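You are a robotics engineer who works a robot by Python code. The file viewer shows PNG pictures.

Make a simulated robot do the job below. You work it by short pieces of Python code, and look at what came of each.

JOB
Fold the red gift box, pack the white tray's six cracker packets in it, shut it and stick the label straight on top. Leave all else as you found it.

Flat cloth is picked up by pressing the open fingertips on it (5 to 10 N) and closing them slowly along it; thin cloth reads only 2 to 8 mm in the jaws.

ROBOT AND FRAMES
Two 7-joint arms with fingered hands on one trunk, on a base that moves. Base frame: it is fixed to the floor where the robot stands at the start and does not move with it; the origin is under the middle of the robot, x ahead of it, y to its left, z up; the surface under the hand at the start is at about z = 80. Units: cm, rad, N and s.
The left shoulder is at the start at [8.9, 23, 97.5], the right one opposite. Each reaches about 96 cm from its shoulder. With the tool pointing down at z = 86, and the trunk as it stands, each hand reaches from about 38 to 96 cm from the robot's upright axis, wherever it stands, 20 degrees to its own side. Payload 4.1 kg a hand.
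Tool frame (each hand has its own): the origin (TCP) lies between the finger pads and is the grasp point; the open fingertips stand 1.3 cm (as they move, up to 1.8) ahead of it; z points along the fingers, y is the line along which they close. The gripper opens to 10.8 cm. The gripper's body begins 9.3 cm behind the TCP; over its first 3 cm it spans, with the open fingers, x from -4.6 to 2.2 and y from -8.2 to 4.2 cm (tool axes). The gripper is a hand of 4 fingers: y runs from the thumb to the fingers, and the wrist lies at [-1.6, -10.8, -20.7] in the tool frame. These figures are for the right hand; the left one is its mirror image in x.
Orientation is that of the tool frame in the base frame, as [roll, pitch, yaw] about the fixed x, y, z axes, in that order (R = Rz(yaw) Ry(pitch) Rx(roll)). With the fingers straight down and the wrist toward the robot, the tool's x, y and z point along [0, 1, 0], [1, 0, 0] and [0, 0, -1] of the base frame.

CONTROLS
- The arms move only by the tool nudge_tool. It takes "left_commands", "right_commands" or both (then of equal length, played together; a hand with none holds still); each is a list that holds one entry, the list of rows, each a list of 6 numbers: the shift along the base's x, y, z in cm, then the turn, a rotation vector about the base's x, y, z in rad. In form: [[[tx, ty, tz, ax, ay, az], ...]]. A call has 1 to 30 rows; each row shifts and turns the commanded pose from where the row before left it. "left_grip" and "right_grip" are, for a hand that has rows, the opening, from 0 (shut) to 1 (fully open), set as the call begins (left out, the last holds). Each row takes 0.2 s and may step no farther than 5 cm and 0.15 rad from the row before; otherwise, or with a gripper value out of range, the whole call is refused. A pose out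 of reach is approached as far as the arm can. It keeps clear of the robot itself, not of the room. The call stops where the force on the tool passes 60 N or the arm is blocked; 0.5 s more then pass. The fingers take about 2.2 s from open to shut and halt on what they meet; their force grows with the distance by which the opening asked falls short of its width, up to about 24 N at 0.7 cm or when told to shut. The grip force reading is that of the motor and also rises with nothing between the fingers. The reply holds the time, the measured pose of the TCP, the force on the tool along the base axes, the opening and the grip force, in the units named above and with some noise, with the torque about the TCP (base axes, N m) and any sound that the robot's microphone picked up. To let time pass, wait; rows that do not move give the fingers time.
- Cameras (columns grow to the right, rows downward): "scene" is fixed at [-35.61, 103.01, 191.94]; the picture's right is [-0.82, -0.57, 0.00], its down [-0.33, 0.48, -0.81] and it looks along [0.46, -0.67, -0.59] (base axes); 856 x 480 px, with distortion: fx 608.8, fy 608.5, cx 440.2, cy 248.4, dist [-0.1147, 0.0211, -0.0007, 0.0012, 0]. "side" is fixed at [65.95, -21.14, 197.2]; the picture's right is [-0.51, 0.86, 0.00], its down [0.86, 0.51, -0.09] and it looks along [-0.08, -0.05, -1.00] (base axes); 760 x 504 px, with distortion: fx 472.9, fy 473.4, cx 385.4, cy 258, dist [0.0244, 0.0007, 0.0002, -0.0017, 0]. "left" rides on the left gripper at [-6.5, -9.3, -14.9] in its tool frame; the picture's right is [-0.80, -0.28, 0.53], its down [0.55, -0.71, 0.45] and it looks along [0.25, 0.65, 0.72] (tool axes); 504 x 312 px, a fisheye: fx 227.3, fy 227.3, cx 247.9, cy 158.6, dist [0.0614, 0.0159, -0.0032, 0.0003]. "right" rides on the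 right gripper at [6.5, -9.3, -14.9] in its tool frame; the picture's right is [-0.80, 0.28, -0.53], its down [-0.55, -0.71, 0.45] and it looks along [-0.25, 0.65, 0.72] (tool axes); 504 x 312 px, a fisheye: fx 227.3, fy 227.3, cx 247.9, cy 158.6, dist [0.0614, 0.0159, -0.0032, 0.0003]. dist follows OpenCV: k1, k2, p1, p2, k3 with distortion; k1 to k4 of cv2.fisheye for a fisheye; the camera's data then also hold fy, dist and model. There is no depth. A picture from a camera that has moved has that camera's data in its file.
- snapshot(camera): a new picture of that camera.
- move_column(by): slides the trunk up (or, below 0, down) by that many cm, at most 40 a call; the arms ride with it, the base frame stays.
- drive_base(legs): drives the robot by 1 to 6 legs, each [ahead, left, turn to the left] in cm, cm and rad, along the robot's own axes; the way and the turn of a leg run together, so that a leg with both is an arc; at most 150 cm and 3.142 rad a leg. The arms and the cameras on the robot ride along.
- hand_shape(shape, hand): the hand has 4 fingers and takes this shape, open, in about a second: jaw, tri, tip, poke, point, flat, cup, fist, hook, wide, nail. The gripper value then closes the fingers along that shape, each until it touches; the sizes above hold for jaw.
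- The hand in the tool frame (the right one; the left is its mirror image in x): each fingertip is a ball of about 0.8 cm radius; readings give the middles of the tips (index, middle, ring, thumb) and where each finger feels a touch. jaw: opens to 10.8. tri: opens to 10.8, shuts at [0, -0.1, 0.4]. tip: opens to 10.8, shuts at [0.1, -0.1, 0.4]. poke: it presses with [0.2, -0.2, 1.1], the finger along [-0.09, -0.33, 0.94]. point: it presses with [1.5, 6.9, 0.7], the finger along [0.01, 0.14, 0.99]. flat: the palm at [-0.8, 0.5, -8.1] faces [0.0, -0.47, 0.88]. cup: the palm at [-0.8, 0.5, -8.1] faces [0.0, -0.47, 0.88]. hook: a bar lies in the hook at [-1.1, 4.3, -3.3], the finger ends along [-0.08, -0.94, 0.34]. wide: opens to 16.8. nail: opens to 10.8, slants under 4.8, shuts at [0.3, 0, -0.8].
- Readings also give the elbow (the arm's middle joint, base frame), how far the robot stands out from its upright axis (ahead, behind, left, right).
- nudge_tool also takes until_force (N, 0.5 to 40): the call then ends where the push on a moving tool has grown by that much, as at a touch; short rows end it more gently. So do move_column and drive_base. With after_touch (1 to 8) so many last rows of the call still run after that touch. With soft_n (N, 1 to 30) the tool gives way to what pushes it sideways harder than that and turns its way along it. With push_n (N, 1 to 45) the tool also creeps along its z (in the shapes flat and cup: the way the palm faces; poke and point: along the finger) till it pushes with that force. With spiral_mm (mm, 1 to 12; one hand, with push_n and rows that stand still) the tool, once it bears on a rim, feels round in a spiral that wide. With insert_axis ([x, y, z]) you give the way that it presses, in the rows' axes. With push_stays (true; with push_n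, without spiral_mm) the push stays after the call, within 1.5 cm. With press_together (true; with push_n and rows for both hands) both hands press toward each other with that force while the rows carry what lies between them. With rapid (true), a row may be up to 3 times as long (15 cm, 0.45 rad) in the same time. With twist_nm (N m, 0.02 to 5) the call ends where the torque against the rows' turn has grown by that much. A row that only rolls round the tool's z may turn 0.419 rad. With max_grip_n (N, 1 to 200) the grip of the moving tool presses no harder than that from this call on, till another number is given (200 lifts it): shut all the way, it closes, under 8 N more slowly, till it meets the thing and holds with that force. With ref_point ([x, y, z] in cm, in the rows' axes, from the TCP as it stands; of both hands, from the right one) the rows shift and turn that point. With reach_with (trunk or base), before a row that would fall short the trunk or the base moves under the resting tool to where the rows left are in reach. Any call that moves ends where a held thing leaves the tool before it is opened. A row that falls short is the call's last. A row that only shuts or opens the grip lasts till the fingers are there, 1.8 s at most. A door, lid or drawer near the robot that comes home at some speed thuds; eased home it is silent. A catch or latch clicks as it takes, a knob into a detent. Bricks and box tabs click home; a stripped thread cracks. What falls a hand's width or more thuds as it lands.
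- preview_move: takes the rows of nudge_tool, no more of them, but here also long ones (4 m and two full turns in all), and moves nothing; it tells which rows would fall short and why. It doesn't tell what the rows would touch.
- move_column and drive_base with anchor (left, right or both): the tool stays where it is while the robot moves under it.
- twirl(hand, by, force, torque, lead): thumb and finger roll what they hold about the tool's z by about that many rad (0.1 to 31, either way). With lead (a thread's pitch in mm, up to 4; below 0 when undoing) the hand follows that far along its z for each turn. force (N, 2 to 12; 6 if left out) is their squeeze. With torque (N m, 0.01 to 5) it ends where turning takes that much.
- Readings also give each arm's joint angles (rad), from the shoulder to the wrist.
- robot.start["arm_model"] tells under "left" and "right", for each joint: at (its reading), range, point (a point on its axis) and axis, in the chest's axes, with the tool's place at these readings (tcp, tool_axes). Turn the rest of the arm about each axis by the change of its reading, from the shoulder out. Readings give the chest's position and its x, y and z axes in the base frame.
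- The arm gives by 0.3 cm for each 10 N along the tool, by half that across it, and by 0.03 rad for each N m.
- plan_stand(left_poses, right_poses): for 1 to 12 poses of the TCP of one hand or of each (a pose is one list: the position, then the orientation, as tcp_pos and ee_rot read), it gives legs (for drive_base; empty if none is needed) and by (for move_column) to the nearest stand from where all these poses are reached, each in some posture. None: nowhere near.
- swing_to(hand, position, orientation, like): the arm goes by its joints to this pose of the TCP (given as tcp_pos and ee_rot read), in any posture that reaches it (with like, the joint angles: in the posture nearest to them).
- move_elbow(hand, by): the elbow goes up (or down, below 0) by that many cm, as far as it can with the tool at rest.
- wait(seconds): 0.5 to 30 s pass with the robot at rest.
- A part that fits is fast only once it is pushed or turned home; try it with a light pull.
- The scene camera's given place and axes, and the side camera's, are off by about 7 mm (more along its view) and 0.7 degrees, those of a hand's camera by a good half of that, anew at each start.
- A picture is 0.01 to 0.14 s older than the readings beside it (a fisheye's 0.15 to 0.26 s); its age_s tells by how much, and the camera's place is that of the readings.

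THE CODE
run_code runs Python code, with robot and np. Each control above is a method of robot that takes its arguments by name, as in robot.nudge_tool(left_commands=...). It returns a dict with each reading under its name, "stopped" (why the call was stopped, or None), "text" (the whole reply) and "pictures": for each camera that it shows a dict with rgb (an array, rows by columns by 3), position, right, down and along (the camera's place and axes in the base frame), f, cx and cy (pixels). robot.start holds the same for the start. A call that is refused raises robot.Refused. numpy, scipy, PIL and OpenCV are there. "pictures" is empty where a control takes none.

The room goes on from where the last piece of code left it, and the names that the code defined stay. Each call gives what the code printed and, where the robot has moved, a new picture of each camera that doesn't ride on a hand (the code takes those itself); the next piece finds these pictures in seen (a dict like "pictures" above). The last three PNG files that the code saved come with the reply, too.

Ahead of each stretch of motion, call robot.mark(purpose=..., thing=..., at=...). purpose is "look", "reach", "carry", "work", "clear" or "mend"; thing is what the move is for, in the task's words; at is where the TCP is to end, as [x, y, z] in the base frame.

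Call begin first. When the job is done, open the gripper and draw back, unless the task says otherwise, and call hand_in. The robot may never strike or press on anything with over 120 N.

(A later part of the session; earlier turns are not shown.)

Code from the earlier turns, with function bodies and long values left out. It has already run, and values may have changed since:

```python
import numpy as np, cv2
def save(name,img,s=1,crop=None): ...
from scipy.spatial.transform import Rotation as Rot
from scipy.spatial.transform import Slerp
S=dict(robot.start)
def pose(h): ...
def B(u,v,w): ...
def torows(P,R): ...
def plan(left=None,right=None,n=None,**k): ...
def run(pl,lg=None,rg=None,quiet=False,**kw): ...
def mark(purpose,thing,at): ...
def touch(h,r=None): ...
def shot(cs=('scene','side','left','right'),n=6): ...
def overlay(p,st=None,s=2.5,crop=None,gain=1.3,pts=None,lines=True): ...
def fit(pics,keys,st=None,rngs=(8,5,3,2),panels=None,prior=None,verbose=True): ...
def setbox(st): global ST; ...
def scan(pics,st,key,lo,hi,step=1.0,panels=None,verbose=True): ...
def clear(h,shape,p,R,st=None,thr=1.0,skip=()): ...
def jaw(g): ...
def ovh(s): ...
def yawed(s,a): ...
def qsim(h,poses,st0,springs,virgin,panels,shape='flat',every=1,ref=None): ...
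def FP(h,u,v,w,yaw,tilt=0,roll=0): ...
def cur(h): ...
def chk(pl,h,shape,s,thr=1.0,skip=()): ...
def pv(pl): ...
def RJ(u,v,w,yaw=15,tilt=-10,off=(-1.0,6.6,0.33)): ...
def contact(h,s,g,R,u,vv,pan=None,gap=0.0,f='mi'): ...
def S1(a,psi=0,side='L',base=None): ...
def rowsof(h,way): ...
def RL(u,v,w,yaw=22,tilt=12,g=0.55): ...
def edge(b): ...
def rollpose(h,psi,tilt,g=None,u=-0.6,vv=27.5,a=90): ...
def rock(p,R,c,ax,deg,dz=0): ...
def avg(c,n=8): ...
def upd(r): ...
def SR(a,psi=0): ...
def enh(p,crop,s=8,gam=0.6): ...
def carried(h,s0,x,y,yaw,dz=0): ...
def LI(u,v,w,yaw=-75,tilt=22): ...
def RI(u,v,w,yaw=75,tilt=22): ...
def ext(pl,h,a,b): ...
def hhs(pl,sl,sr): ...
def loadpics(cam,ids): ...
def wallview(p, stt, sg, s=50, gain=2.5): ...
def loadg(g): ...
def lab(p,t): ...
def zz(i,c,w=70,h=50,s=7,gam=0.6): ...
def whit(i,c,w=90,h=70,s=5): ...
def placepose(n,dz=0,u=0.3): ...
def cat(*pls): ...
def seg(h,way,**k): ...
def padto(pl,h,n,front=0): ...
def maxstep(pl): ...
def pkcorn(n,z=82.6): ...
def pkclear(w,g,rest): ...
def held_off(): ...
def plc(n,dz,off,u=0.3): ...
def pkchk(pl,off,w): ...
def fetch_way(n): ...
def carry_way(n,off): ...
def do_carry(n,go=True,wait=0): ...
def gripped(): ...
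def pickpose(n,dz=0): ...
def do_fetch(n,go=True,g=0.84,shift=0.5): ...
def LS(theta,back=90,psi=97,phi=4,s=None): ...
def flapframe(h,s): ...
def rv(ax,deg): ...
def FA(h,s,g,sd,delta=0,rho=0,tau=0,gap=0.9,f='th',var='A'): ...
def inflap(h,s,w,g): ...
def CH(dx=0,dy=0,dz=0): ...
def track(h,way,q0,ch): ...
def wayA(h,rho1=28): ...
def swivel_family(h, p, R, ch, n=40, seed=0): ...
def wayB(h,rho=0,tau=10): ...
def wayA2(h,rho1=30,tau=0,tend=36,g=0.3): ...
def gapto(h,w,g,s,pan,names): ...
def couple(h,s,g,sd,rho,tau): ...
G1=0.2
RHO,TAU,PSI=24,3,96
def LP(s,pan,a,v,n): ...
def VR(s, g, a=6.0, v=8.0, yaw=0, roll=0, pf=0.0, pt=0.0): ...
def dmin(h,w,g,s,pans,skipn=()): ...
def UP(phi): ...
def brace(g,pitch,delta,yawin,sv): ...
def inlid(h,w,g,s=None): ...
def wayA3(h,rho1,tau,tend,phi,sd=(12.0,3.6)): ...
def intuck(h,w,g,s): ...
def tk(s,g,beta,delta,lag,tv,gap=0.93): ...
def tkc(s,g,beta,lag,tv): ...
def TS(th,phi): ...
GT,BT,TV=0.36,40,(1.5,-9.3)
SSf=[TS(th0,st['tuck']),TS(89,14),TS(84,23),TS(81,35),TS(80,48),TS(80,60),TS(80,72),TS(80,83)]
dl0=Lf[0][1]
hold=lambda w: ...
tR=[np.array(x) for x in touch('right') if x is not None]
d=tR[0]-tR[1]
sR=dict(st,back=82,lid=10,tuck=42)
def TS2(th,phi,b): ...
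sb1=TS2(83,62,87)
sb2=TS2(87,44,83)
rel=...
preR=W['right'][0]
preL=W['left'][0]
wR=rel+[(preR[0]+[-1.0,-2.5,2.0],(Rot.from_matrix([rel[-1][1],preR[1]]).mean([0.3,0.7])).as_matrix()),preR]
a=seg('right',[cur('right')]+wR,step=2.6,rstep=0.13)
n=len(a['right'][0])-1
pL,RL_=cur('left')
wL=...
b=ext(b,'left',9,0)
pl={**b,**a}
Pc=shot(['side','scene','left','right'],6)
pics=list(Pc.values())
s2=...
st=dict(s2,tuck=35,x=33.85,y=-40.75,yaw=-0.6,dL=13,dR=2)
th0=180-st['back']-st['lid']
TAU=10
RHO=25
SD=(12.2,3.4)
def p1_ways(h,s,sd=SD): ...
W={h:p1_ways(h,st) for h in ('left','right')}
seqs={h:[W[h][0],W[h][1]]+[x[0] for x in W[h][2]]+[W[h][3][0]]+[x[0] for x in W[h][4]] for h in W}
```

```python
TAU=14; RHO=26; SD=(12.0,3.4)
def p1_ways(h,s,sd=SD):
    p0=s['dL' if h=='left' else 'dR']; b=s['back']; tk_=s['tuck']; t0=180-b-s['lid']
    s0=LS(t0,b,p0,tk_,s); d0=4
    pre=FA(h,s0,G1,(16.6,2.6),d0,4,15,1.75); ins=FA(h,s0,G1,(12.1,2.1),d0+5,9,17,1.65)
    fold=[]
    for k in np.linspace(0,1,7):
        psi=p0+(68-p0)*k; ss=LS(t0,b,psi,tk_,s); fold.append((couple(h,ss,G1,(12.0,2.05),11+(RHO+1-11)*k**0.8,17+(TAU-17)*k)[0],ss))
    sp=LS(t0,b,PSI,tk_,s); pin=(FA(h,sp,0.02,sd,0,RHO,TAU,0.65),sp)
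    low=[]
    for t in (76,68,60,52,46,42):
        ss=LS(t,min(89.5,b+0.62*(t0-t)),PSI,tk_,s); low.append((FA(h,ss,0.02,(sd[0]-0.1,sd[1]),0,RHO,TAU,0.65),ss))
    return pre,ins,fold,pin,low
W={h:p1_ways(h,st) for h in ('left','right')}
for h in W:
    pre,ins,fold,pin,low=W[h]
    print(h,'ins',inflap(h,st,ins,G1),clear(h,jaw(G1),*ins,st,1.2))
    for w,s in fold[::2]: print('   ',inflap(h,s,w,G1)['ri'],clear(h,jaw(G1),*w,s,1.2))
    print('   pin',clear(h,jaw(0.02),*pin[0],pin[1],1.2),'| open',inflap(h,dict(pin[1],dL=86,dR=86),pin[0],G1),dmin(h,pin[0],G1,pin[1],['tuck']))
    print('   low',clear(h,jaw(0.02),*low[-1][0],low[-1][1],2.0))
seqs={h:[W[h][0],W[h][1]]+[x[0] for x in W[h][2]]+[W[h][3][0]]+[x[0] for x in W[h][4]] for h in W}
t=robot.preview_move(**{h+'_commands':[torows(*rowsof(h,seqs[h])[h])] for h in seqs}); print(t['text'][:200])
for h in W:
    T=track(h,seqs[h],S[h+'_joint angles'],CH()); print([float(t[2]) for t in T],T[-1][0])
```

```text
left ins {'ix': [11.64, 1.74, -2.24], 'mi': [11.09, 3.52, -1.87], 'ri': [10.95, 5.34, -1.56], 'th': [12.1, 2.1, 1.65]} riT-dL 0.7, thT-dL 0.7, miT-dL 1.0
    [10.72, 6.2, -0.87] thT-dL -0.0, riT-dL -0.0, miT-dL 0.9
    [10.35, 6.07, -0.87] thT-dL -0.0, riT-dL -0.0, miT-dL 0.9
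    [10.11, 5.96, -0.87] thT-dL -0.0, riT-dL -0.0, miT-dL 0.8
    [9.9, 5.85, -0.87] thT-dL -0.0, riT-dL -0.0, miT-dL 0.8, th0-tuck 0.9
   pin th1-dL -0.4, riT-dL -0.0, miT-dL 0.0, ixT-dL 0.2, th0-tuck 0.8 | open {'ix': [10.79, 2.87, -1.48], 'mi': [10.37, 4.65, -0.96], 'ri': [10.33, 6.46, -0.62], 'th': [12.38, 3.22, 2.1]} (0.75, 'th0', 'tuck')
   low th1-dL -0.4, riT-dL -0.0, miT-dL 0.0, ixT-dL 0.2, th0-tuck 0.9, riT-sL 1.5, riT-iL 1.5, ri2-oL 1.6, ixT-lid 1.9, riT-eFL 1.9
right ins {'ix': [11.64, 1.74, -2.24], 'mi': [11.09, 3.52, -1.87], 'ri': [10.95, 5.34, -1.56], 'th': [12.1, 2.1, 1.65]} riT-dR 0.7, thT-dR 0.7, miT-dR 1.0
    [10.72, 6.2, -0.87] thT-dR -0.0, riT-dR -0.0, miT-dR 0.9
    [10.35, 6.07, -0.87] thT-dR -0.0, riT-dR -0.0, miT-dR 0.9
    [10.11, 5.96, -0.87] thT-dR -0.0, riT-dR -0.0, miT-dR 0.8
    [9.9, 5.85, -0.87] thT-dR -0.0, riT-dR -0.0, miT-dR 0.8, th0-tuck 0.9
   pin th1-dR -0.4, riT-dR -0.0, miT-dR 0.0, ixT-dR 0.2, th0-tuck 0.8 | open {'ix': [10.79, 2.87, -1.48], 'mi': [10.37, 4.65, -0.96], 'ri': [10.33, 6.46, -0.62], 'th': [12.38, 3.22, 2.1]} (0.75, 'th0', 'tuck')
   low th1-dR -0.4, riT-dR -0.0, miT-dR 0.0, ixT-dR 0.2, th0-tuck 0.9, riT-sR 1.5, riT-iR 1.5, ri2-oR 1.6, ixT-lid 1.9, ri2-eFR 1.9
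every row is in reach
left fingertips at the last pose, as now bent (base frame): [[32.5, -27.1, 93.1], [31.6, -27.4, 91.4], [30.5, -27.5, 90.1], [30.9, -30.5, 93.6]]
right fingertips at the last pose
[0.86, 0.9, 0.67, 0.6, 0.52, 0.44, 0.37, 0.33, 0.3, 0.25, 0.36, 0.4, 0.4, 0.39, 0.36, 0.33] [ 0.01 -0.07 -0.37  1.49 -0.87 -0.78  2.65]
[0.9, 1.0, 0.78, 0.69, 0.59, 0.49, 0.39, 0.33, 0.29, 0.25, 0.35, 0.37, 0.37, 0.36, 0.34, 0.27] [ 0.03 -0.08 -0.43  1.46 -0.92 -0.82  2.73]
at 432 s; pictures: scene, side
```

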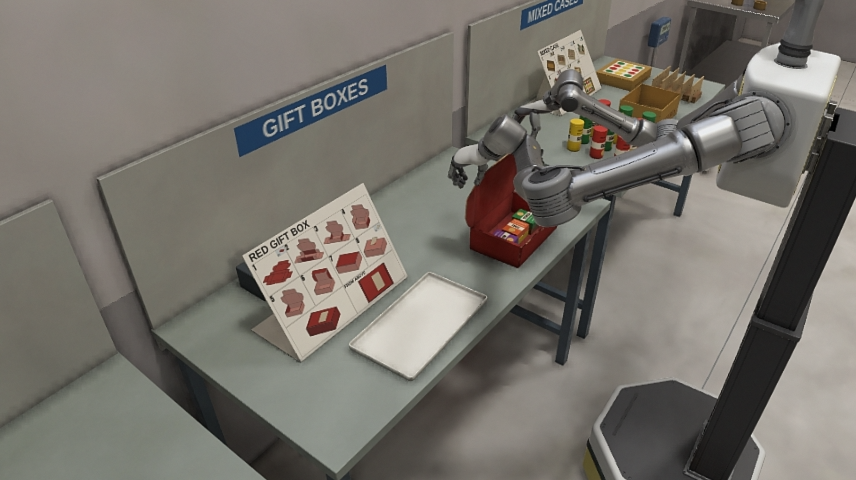

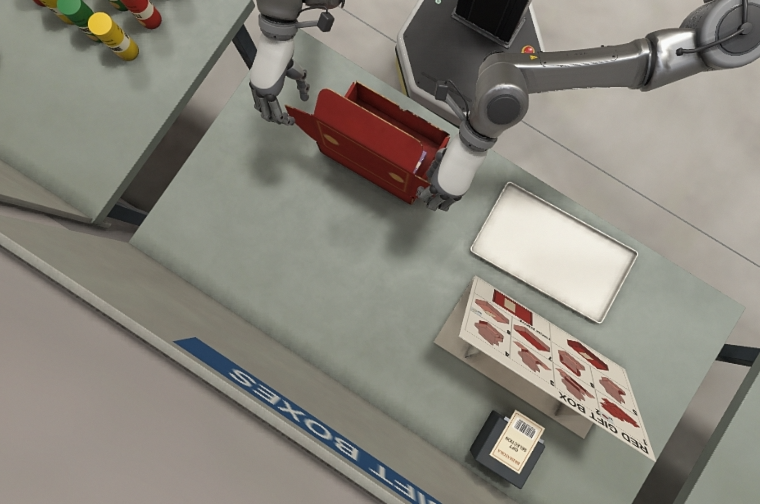

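```python
pl=plan(left=[W['left'][0],W['left'][1]],right=[W['right'][0],W['right'][1]],n=8); print(maxstep(pl))
for h in pl: chk(pl,h,jaw(G1),st,0.6)
mark('reach','dust flaps of the red gift box',W['right'][1][0])
r=run(pl,lg=G1,rg=G1)
Pc=shot(['side','scene','left','right'],4); pics=list(Pc.values())
s2=fit(pics,['x','y','yaw','back','lid','dL','dR'],st,panels=['oL','oR','front','back','dL','dR','lid'],rngs=(3,2))
save('c.png',np.vstack([overlay(Pc['left'],st,2,gain=1.1),overlay(Pc['right'],st,2,gain=1.1)]))
for h in pl: print(h,inflap(h,st,pose(h),G1))
```

```text
{'left': (0.99, 0.03, 8), 'right': (0.98, 0.03, 8)}
  5 riT-dL 0.6
  6 riT-dL 0.6
  5 riT-dR 0.6
  6 riT-dR 0.6
t 434.0 stopped: None
  left [41.8, -26.41, 99.94] [-3.063, 0.333, 1.966] F [0.2, -0.4, 0.2] op 2.15 0.1 q [0.848, 0.71, -1.138, 1.56, 0.497, -1.028, 1.682]
  right [42.05, -55.24, 99.84] [-3.072, -0.31, 1.346] F [-0.1, 0.0, -0.7] op 1.99 0.1 q [0.592, 0.213, -0.372, 1.436, 0.243, -1.255, 0.84]
  | left joints allow a turn about the tool's z of: [1.92, -1.745] | right joints allow a turn about the tool's z of: [1.571, -1.745]
[96, 53, 44, 47] {'x': np.float64(33.88), 'y': np.float64(-40.67), 'yaw': np.float64(-0.45), 'back': np.float64(80.31), 'lid': np.float64(15.18), 'dL': np.float64(15.86), 'dR': np.float64(4.3)} res 0.47
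left {'ix': [11.77, 1.69, -2.01], 'mi': [11.22, 3.47, -1.64], 'ri': [11.08, 5.28, -1.33], 'th': [12.25, 2.05, 1.88]}
right {'ix': [11.62, 1.63, -2.1], 'mi': [11.08, 3.41, -1.72], 'ri': [10.95, 5.22, -1.41], 'th': [12.09, 1.97, 1.79]}
at 434 s; pictures: scene, side, c.png
```

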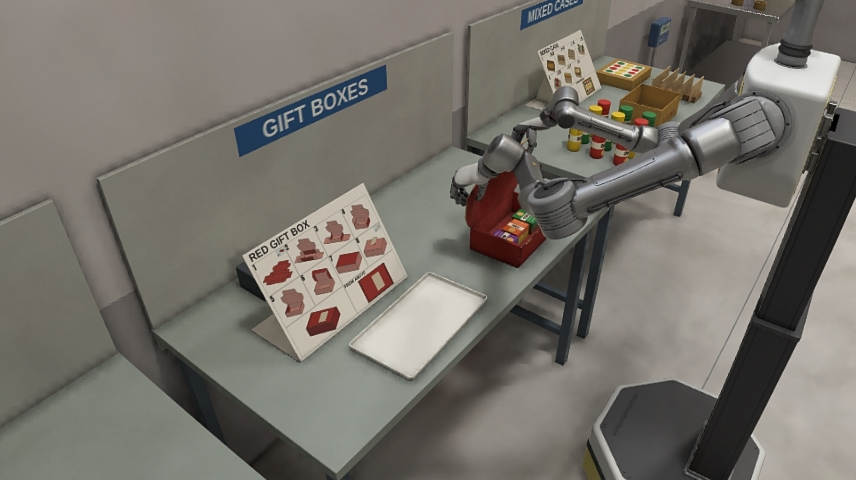

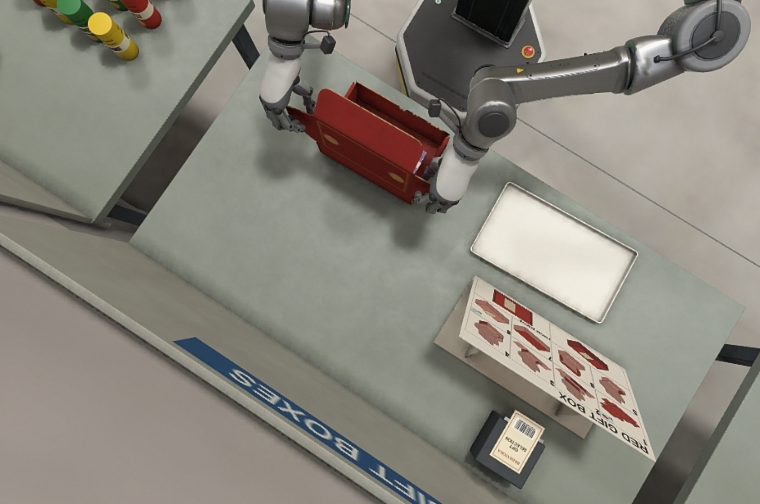

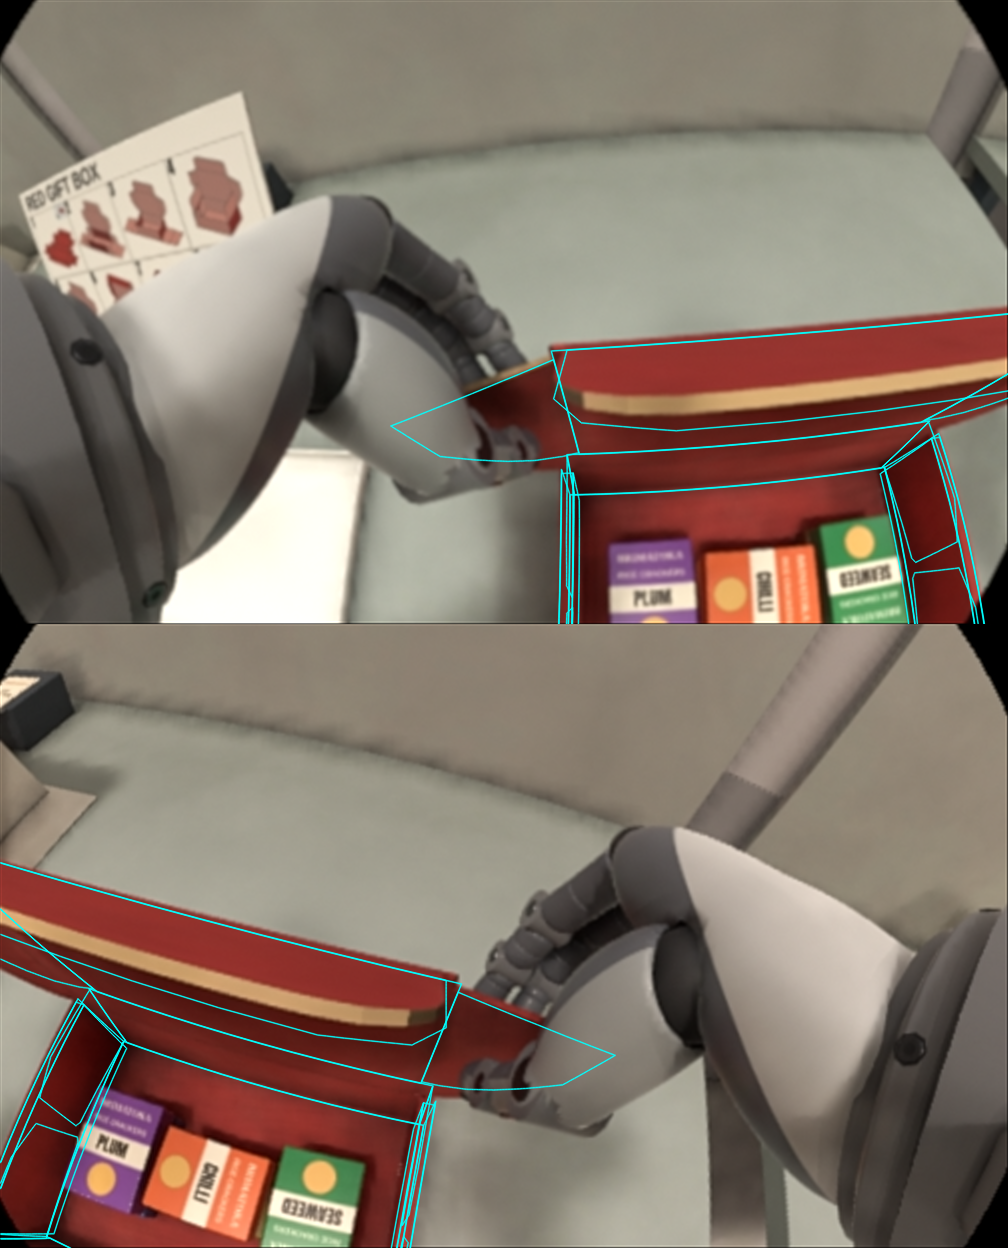

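```python
def interp(a,b,ks):
    sl=Slerp([0,1],Rot.from_matrix([a[1],b[1]])); return [(a[0]*(1-k)+b[0]*k,sl(k).as_matrix()) for k in ks]
def foldrows(h):
    s=st; p0=s['dL' if h=='left' else 'dR']+1; b=s['back']; t0=180-b-s['lid']; out=[]
    for k in np.linspace(0,1,13):
        ss=LS(t0,b,p0+(68-p0)*k,31,s); out.append(couple(h,ss,G1,(12.0,2.05),11+(RHO+1-11)*k**0.8,17+(TAU-17)*k)[0])
    return interp(cur(h),out[0],(0.2,0.5,0.78))+out
FR_={h:foldrows(h) for h in W}
pl={**rowsof('left',FR_['left']),**rowsof('right',FR_['right'])}; print(maxstep(pl))
mark('work','red gift box: fold the dust flaps in',W['right'][3][0][0])
r=run(pl); print(S['left_wrist_torque'],S['right_wrist_torque'])
sF=LS(th0,st['back'],66,31)
Pc=shot(['side','scene','left','right'],4); pics=list(Pc.values())
s2=fit(pics,['x','y','yaw','back','lid','dL','dR'],sF,panels=['oL','oR','front','back','dL','dR','lid'],rngs=(5,3,2))
save('c.png',np.vstack([overlay(Pc['left'],sF,2,gain=1.1),overlay(Pc['right'],sF,2,gain=1.1)]))
print(touch('left'),touch('right'))
```

```text
{'left': (0.25, 0.116, 16), 'right': (0.29, 0.116, 16)}
t 437.7 stopped: None
  left [39.86, -27.08, 99.1] [-2.644, 0.312, -2.998] F [-1.1, 0.9, 0.7] op 2.15 0.2 q [0.759, 0.456, -0.841, 1.497, 0.515, -1.637, 2.627]
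  right [39.66, -54.66, 98.94] [-2.651, -0.31, -0.16] F [-0.5, -0.8, 1.4] op 2.15 0.1 q [0.675, 0.209, -0.576, 1.405, 0.216, -1.733, 2.417]
  | left_touch: [-, -, [3.17, 1.51, 0.17], [-0.5, -2.38, -2.86]] | right_touch: [-, -, [-2.96, 1.44, 0.11], [0.36, -1.3, 0.05]] | left joints allow a turn about the tool's z of: [6.283, -1.396] | right joints allow a turn about the tool's z of: [1.396, -6.283]
[0.11, 0.03, -0.12] [-0.08, 0.05, 0.07]
[103, 65, 22, 16] {'x': np.float64(33.74), 'y': np.float64(-40.84), 'yaw': np.float64(0.35), 'back': np.float64(85.49), 'lid': np.float64(10.54), 'dL': np.float64(60.0), 'dR': np.float64(46.47)} res 0.47
[None, None, [2.96, 14.54, 17.3], [5.34, 12.92, 22.73]] [None, None, [3.22, -14.67, 17.3], [6.3, -12.72, 19.59]]
at 438 s; pictures: scene, side, c.png
```

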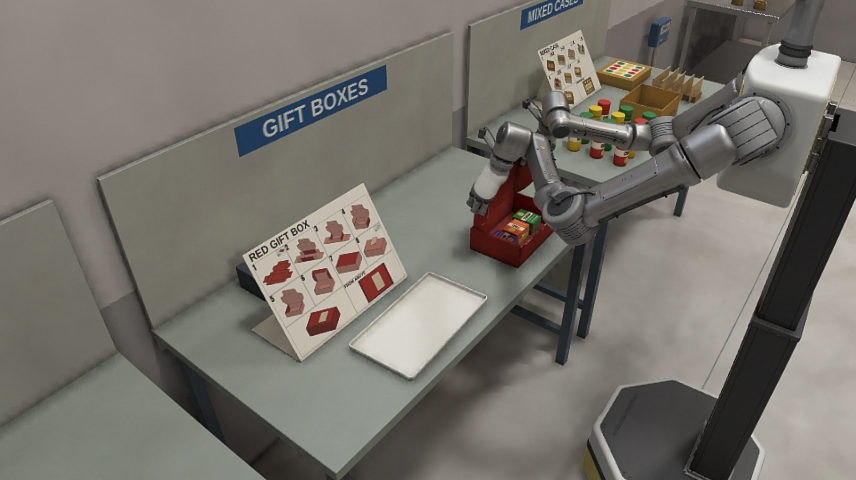

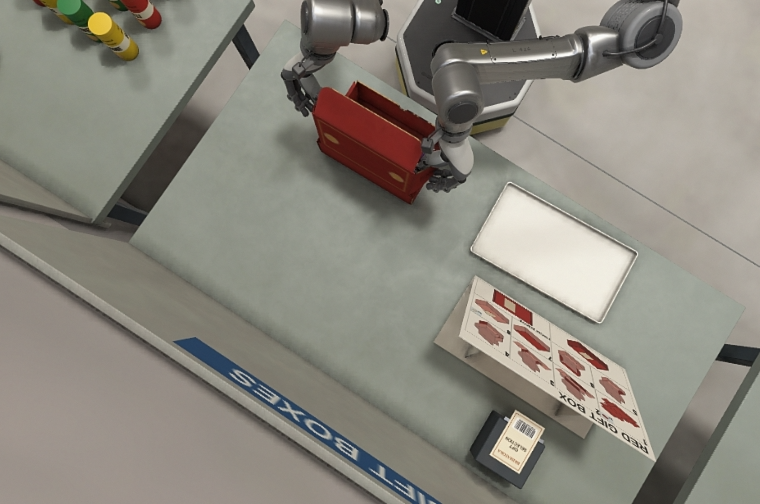

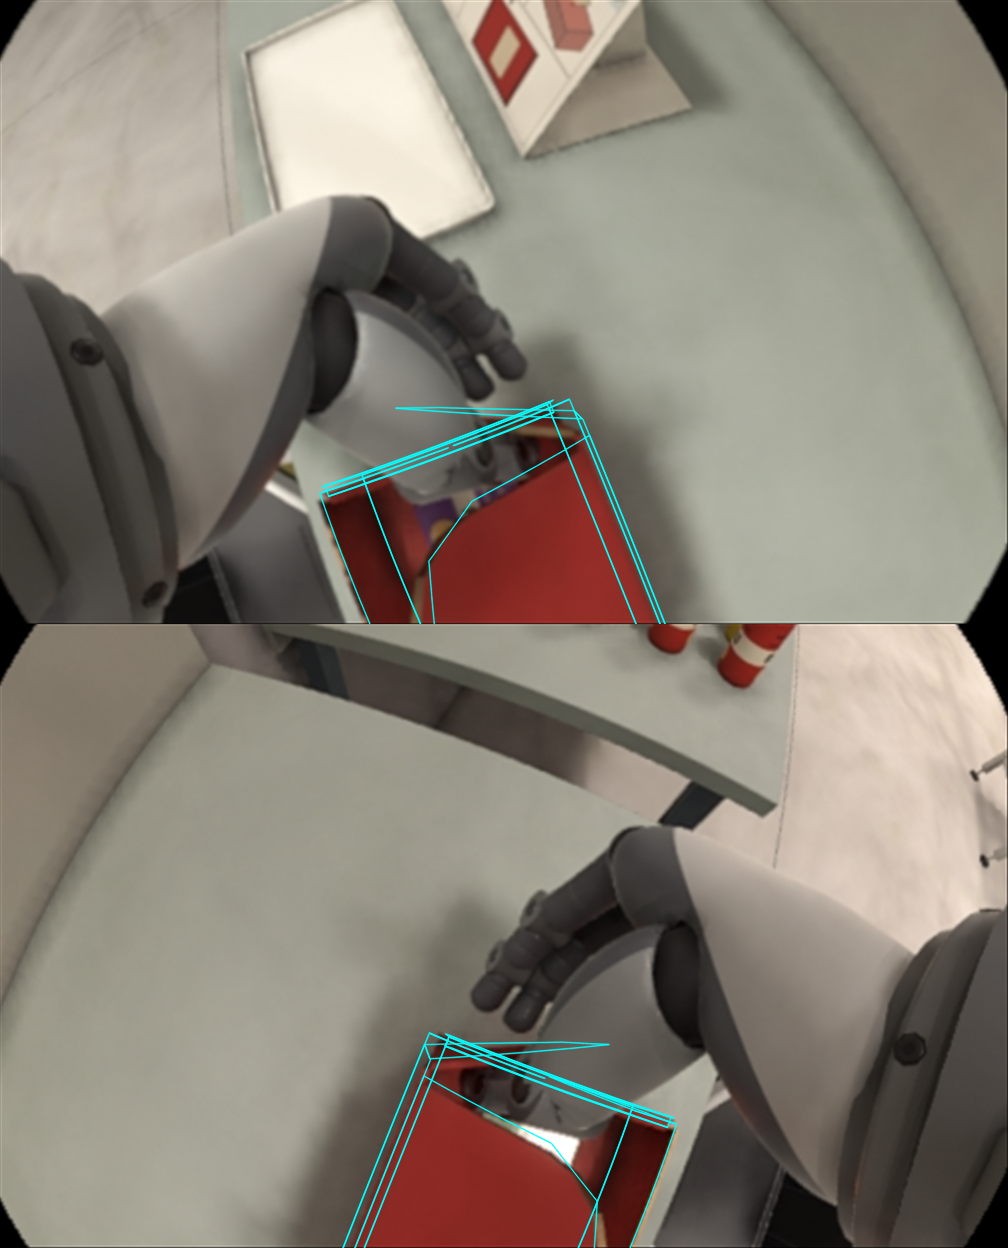

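```python
pl={**rowsof('left',interp(cur('left'),W['left'][3][0],(0.15,0.4,0.65,0.88,1.0))),**rowsof('right',interp(cur('right'),W['right'][3][0],(0.15,0.4,0.65,0.88,1.0)))}; print(maxstep(pl))
r=run(pl,quiet=True); print(r['stopped'],touch('left'),touch('right'),S['left_ft_force'],S['right_ft_force'],S['left_wrist_torque'],S['right_wrist_torque'])
tl,tr=touch('left'),touch('right')
if tl and tr and not r['stopped']:
    pl={**rowsof('left',[cur('left')]*12),**rowsof('right',[cur('right')]*12)}
    r=run(pl,lg=0.0,rg=0.0,max_grip_n=200); print(touch('left'),touch('right'),S['left_fingertips'],S['right_fingertips'],S['left_wrist_torque'],S['right_wrist_torque'])
sF=LS(th0,st['back'],96,31)
Pc=shot(['side','scene','left','right'],4); pics=list(Pc.values())
save('c.png',np.vstack([overlay(Pc['left'],sF,2,gain=1.1),overlay(Pc['right'],sF,2,gain=1.1)]))
save('a.png',overlay(Pc['side'],sF,5,(260,40,480,220),1.3))
save('b.png',overlay(Pc['scene'],sF,5,(420,100,620,280),1.2))
```

```text
{'left': (0.55, 0.017, 5), 'right': (0.55, 0.017, 5)}
None [None, None, [1.99, 12.56, 17.55], None] [None, None, [2.03, -12.55, 17.44], None] [0.1, 2.1, -1.4] [0.6, -1.9, -0.6] [0.06, -0.02, -0.06] [-0.03, -0.01, 0.03]
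t 443.7 stopped: None
  left [38.67, -28.78, 99.25] [-2.665, 0.316, -2.937] F [0.2, 1.1, 0.3] op 0.63 24.0 q [0.756, 0.41, -0.848, 1.52, 0.473, -1.719, 2.716]
  right [38.25, -52.74, 99.23] [-2.671, -0.311, -0.224] F [0.6, -1.4, -0.4] op 0.83 24.6 q [0.668, 0.161, -0.588, 1.421, 0.159, -1.801, 2.498]
  | left_mean force: [0.21, 1.18, 0.09] | left_touch: [[-0.92, 0.19, 0.48], [1.31, 1.2, 0.99], [2.97, 1.51, 0.31], [-0.24, -0.13, 0.05]] | right_mean force: [-0.02, -0.83, -0.19] | right_touch: [[0.74, 0.52, 0.51], [-1.28, 1.29, 1.07], [-2.87, 1.55, 0.17], [0.3, -0.03, 0.04]] | left joints allow a turn about the tool's z of: [6.283, -1.396] | right joints allow a turn about the tool's z of: [1.396, -6.283]
[[5.72, 12.19, 19.05], [3.78, 12.45, 17.48], [1.97, 12.65, 17.41], [4.94, 11.93, 19.34]] [[5.37, -12.36, 18.8], [3.65, -12.43, 17.37], [1.83, -12.69, 17.54], [4.82, -11.96, 19.3]] [[-1.01, 0.71, 0.3], [0.89, 1.44, 0.3], [2.81, 1.84, 0.04], [-0.12, -0.59, 0.29]] [[0.89, 0.93, 0.43], [-0.9, 1.61, 0.26], [-2.7, 2.01, 0.04], [0.22, -0.48, 0.26]] [0.42, 0.03, -0.07] [-0.43, 0.03, -0.01]
at 444 s; pictures: scene, side, c.png, a.png, b.png
```

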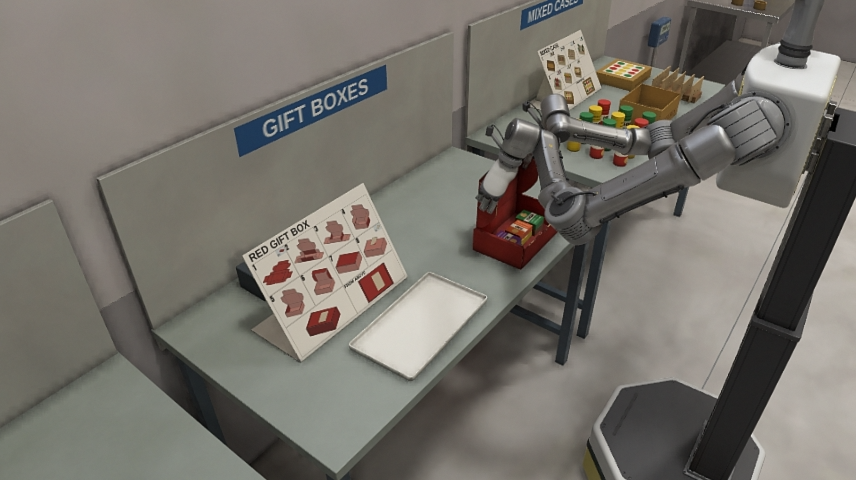

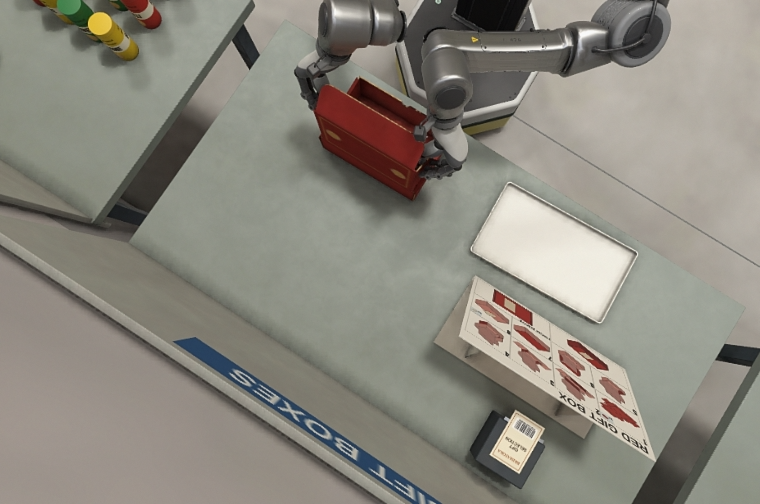

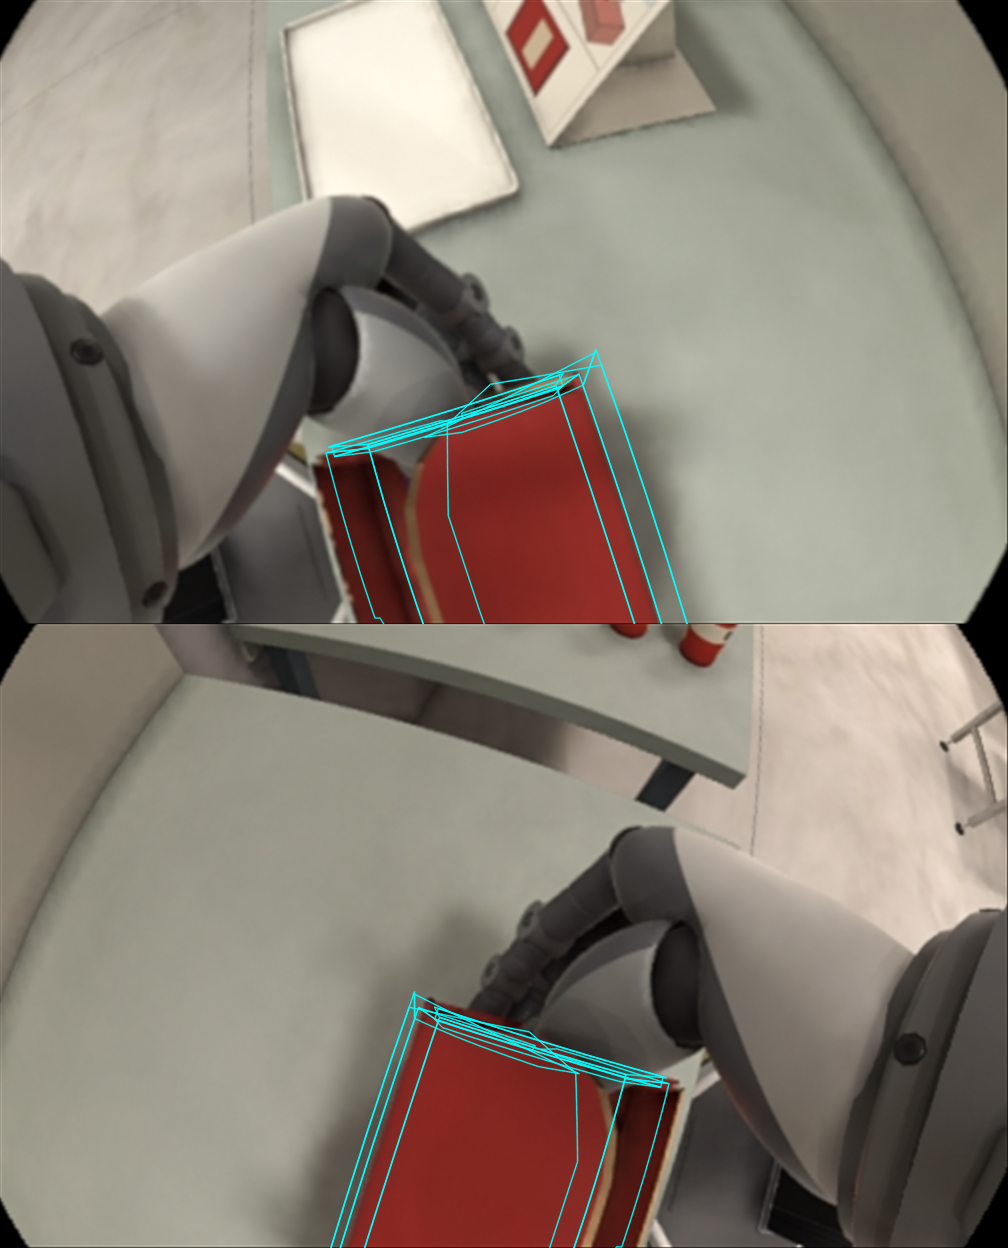

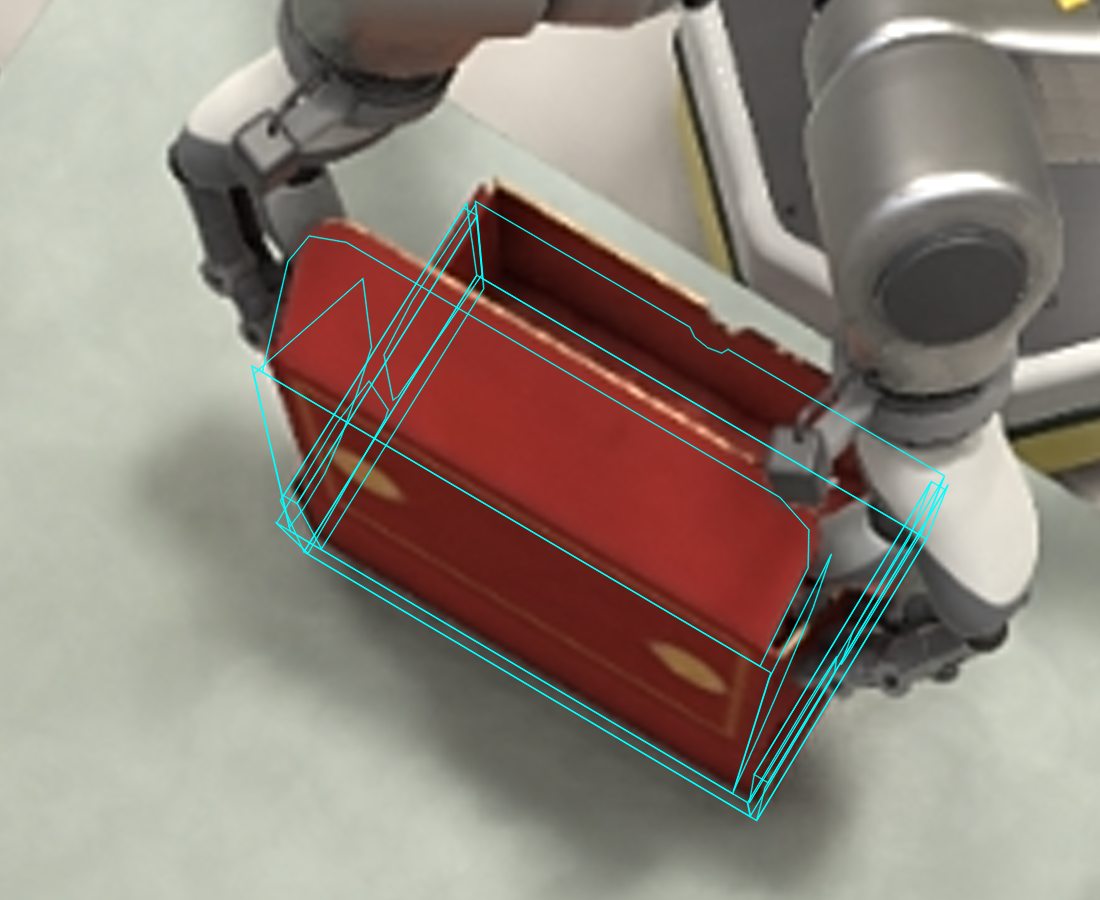

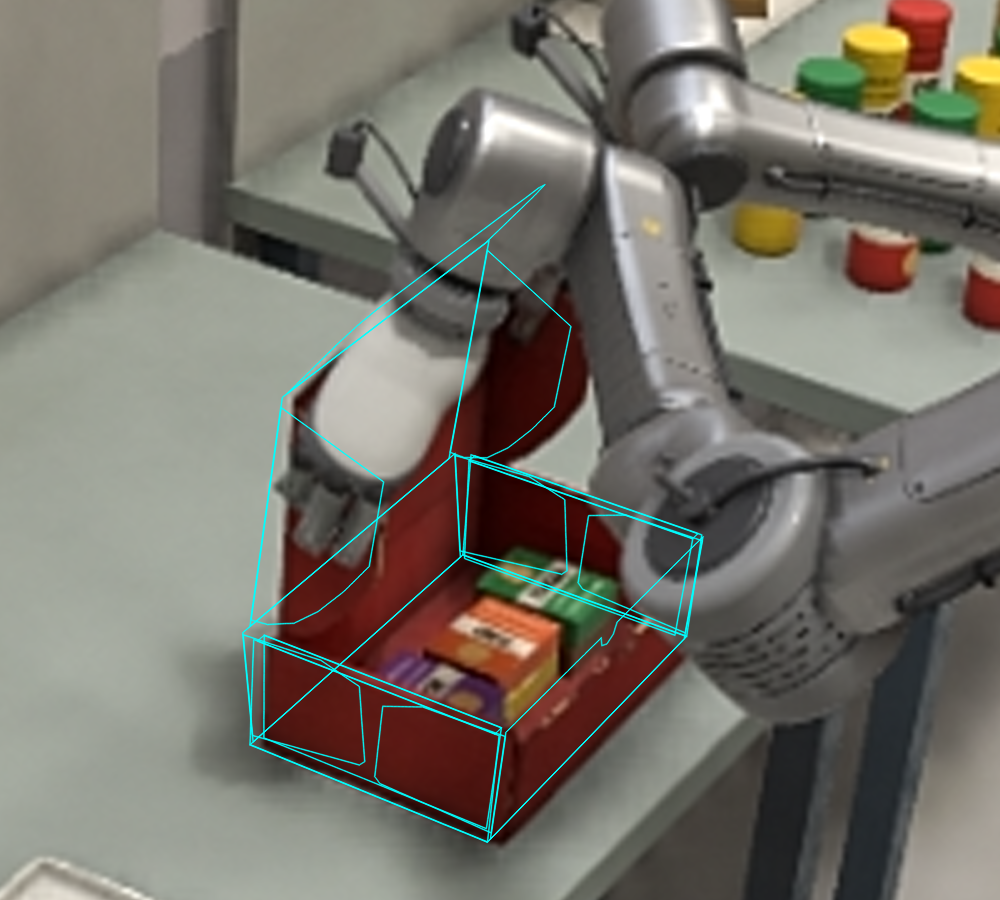

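```python
Pc=shot(['side','scene','left','right'],8); pics=list(Pc.values())
s2=dict(sF,x=st['x']-1.3,back=89,lid=7,dL=84,dR=84)
s2=fit(pics,['x','y','yaw','back','lid','front','tuck'],s2,panels=['oL','oR','front','back','lid','tuck','dR'],rngs=(5,3,2))
s3=fit(pics[:2],['x','y','yaw','back','lid','tuck'],s2,panels=['oL','oR','front','back','lid','tuck','dR'],rngs=(3,2))
save('c.png',np.vstack([overlay(Pc['left'],s2,2,gain=1.1),overlay(Pc['right'],s2,2,gain=1.1)]))
save('a.png',overlay(Pc['side'],s2,5,(260,40,480,220),1.3))
save('b.png',overlay(Pc['scene'],s2,5,(420,100,620,280),1.2))
```

```text
[93, 63, 23, 5] {'x': np.float64(32.84), 'y': np.float64(-40.71), 'yaw': np.float64(-0.16), 'back': np.float64(86.75), 'lid': np.float64(6.92), 'front': np.float64(86.0), 'tuck': np.float64(1.05)} res 0.42
[95, 63] {'x': np.float64(32.79), 'y': np.float64(-40.74), 'yaw': np.float64(0.21), 'back': np.float64(86.12), 'lid': np.float64(8.1), 'tuck': np.float64(-28.64)} res 0.37
at 444 s; pictures: c.png, a.png, b.png
```

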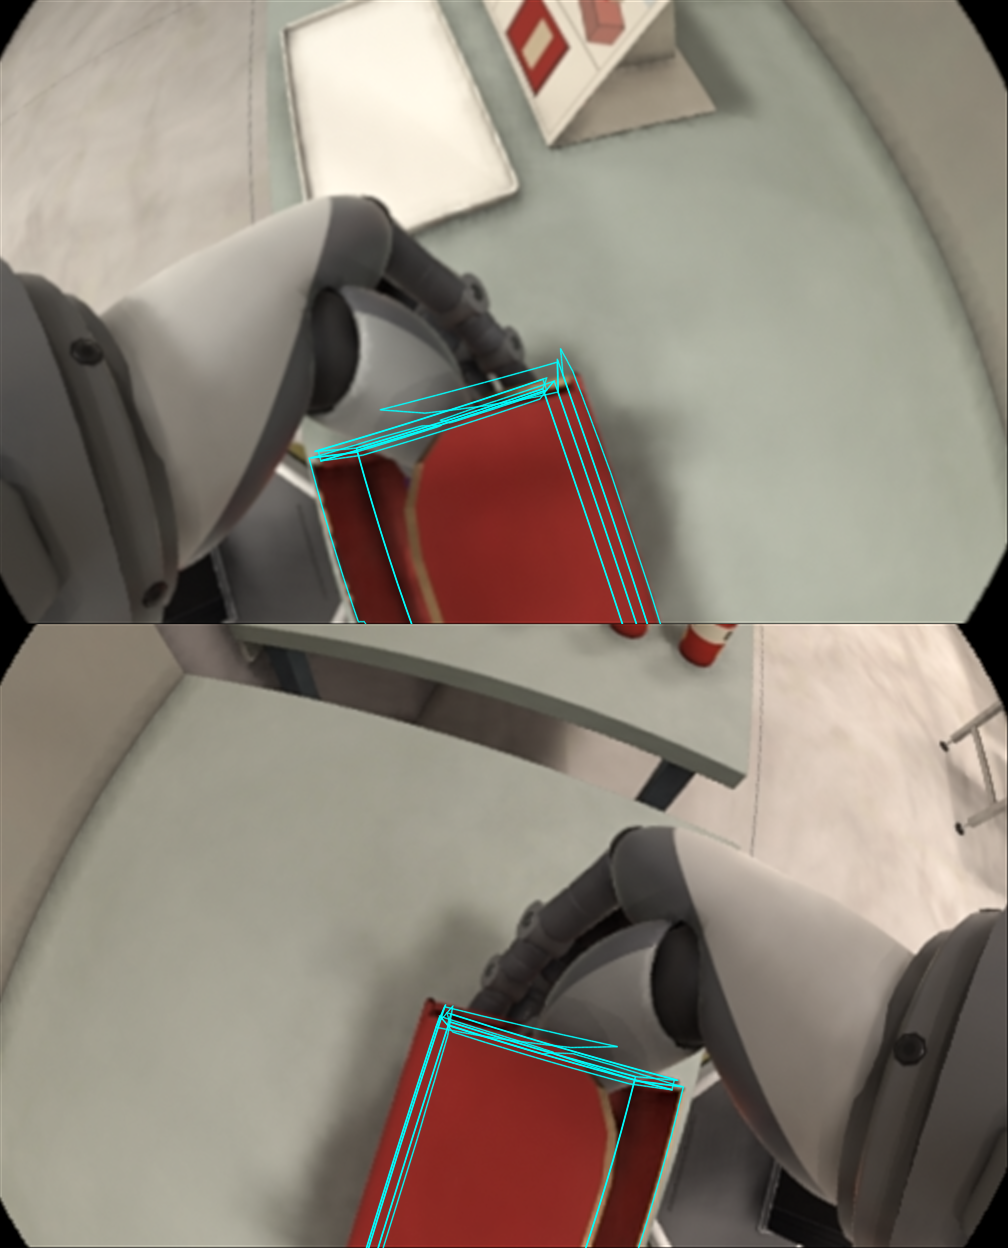

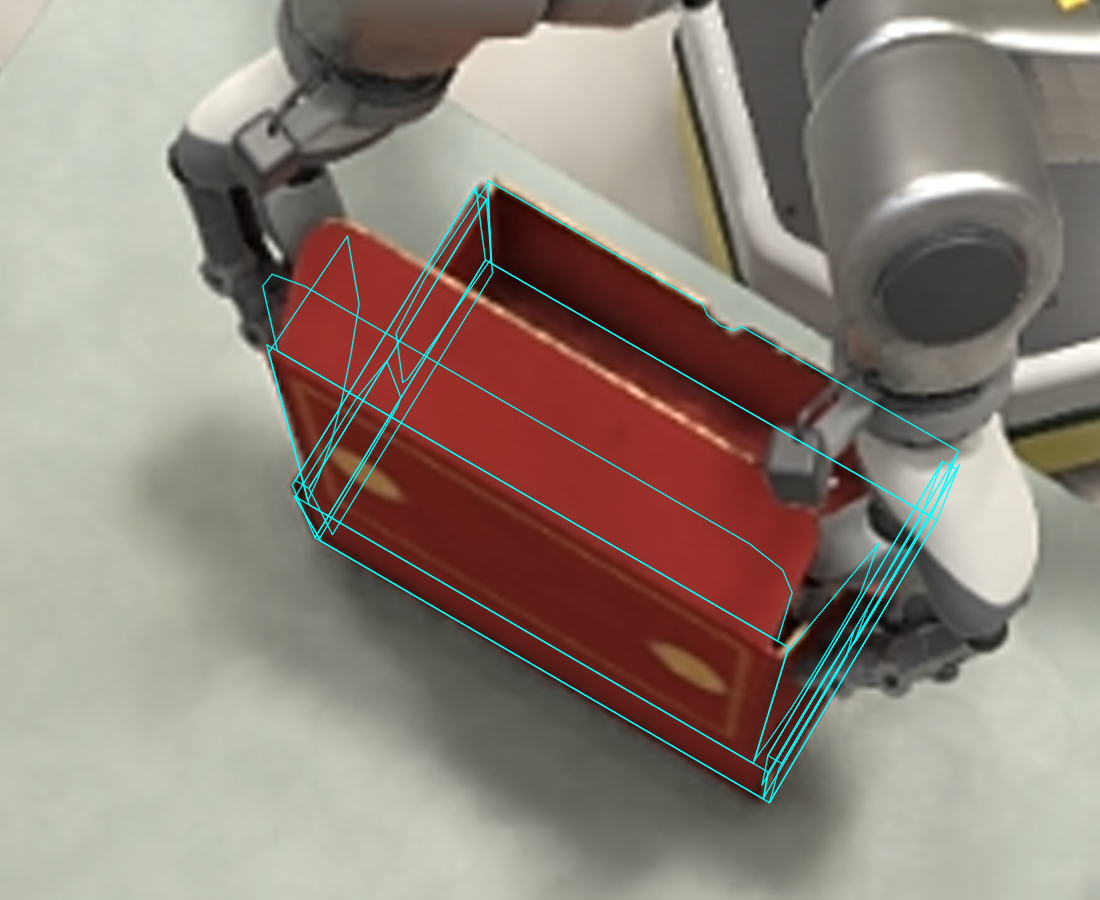

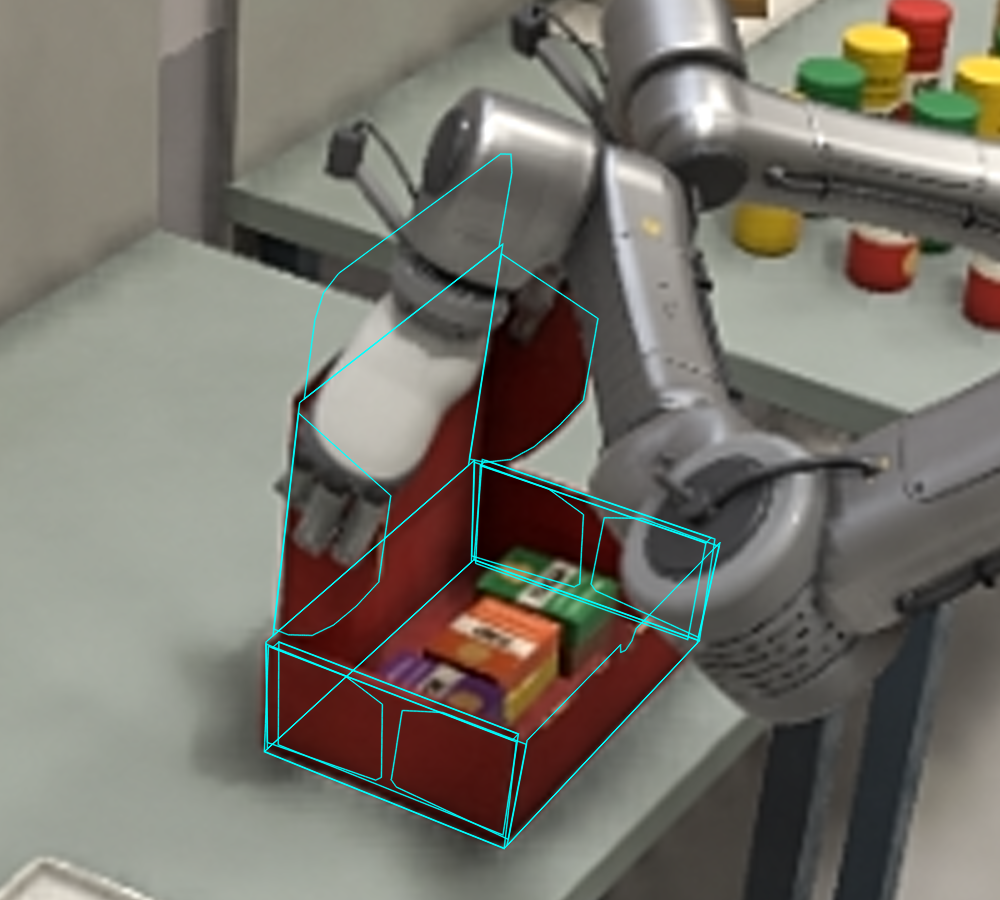

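```python
import inspect
st=dict(s2,tuck=31,dL=84,dR=84); setbox(st)
P=shot(['side','scene','left','right'],3)
from PIL import Image
save('a.png',overlay(P['side'],st,5,(260,40,480,220)),1) if False else None
a=overlay(P['side'],st,4,(260,40,480,220)); b=overlay(P['scene'],st,4,(420,100,620,280))
print(type(a),getattr(a,'shape',None))
save('a.png',a,1); save('b.png',b,1)
save('c.png',np.hstack([P['left']['rgb'],P['right']['rgb']]),2)
```

```text
<class 'numpy.ndarray'> (720, 880, 3)
at 444 s; pictures: a.png, b.png
```

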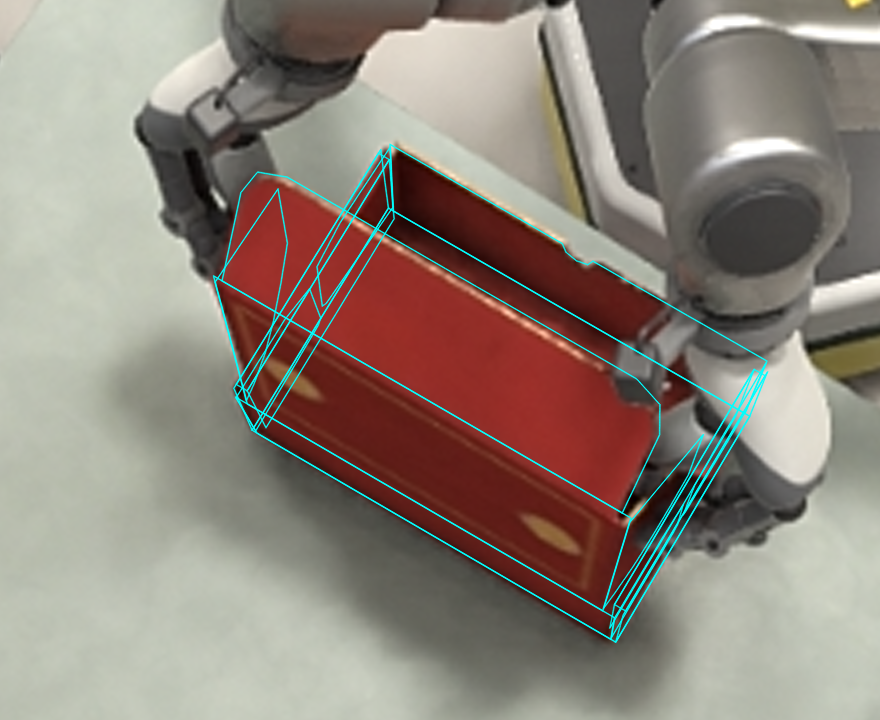

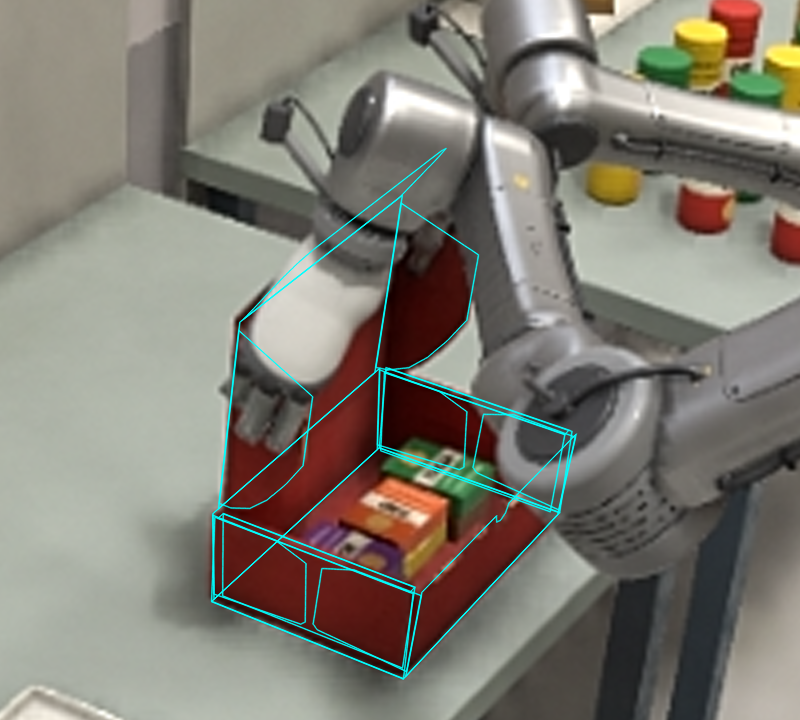

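```python
save('c.png',overlay(P['left'],st,2.2),1); save('d.png',overlay(P['right'],st,2.2),1)
```

```text
at 444 s; pictures: c.png, d.png
```

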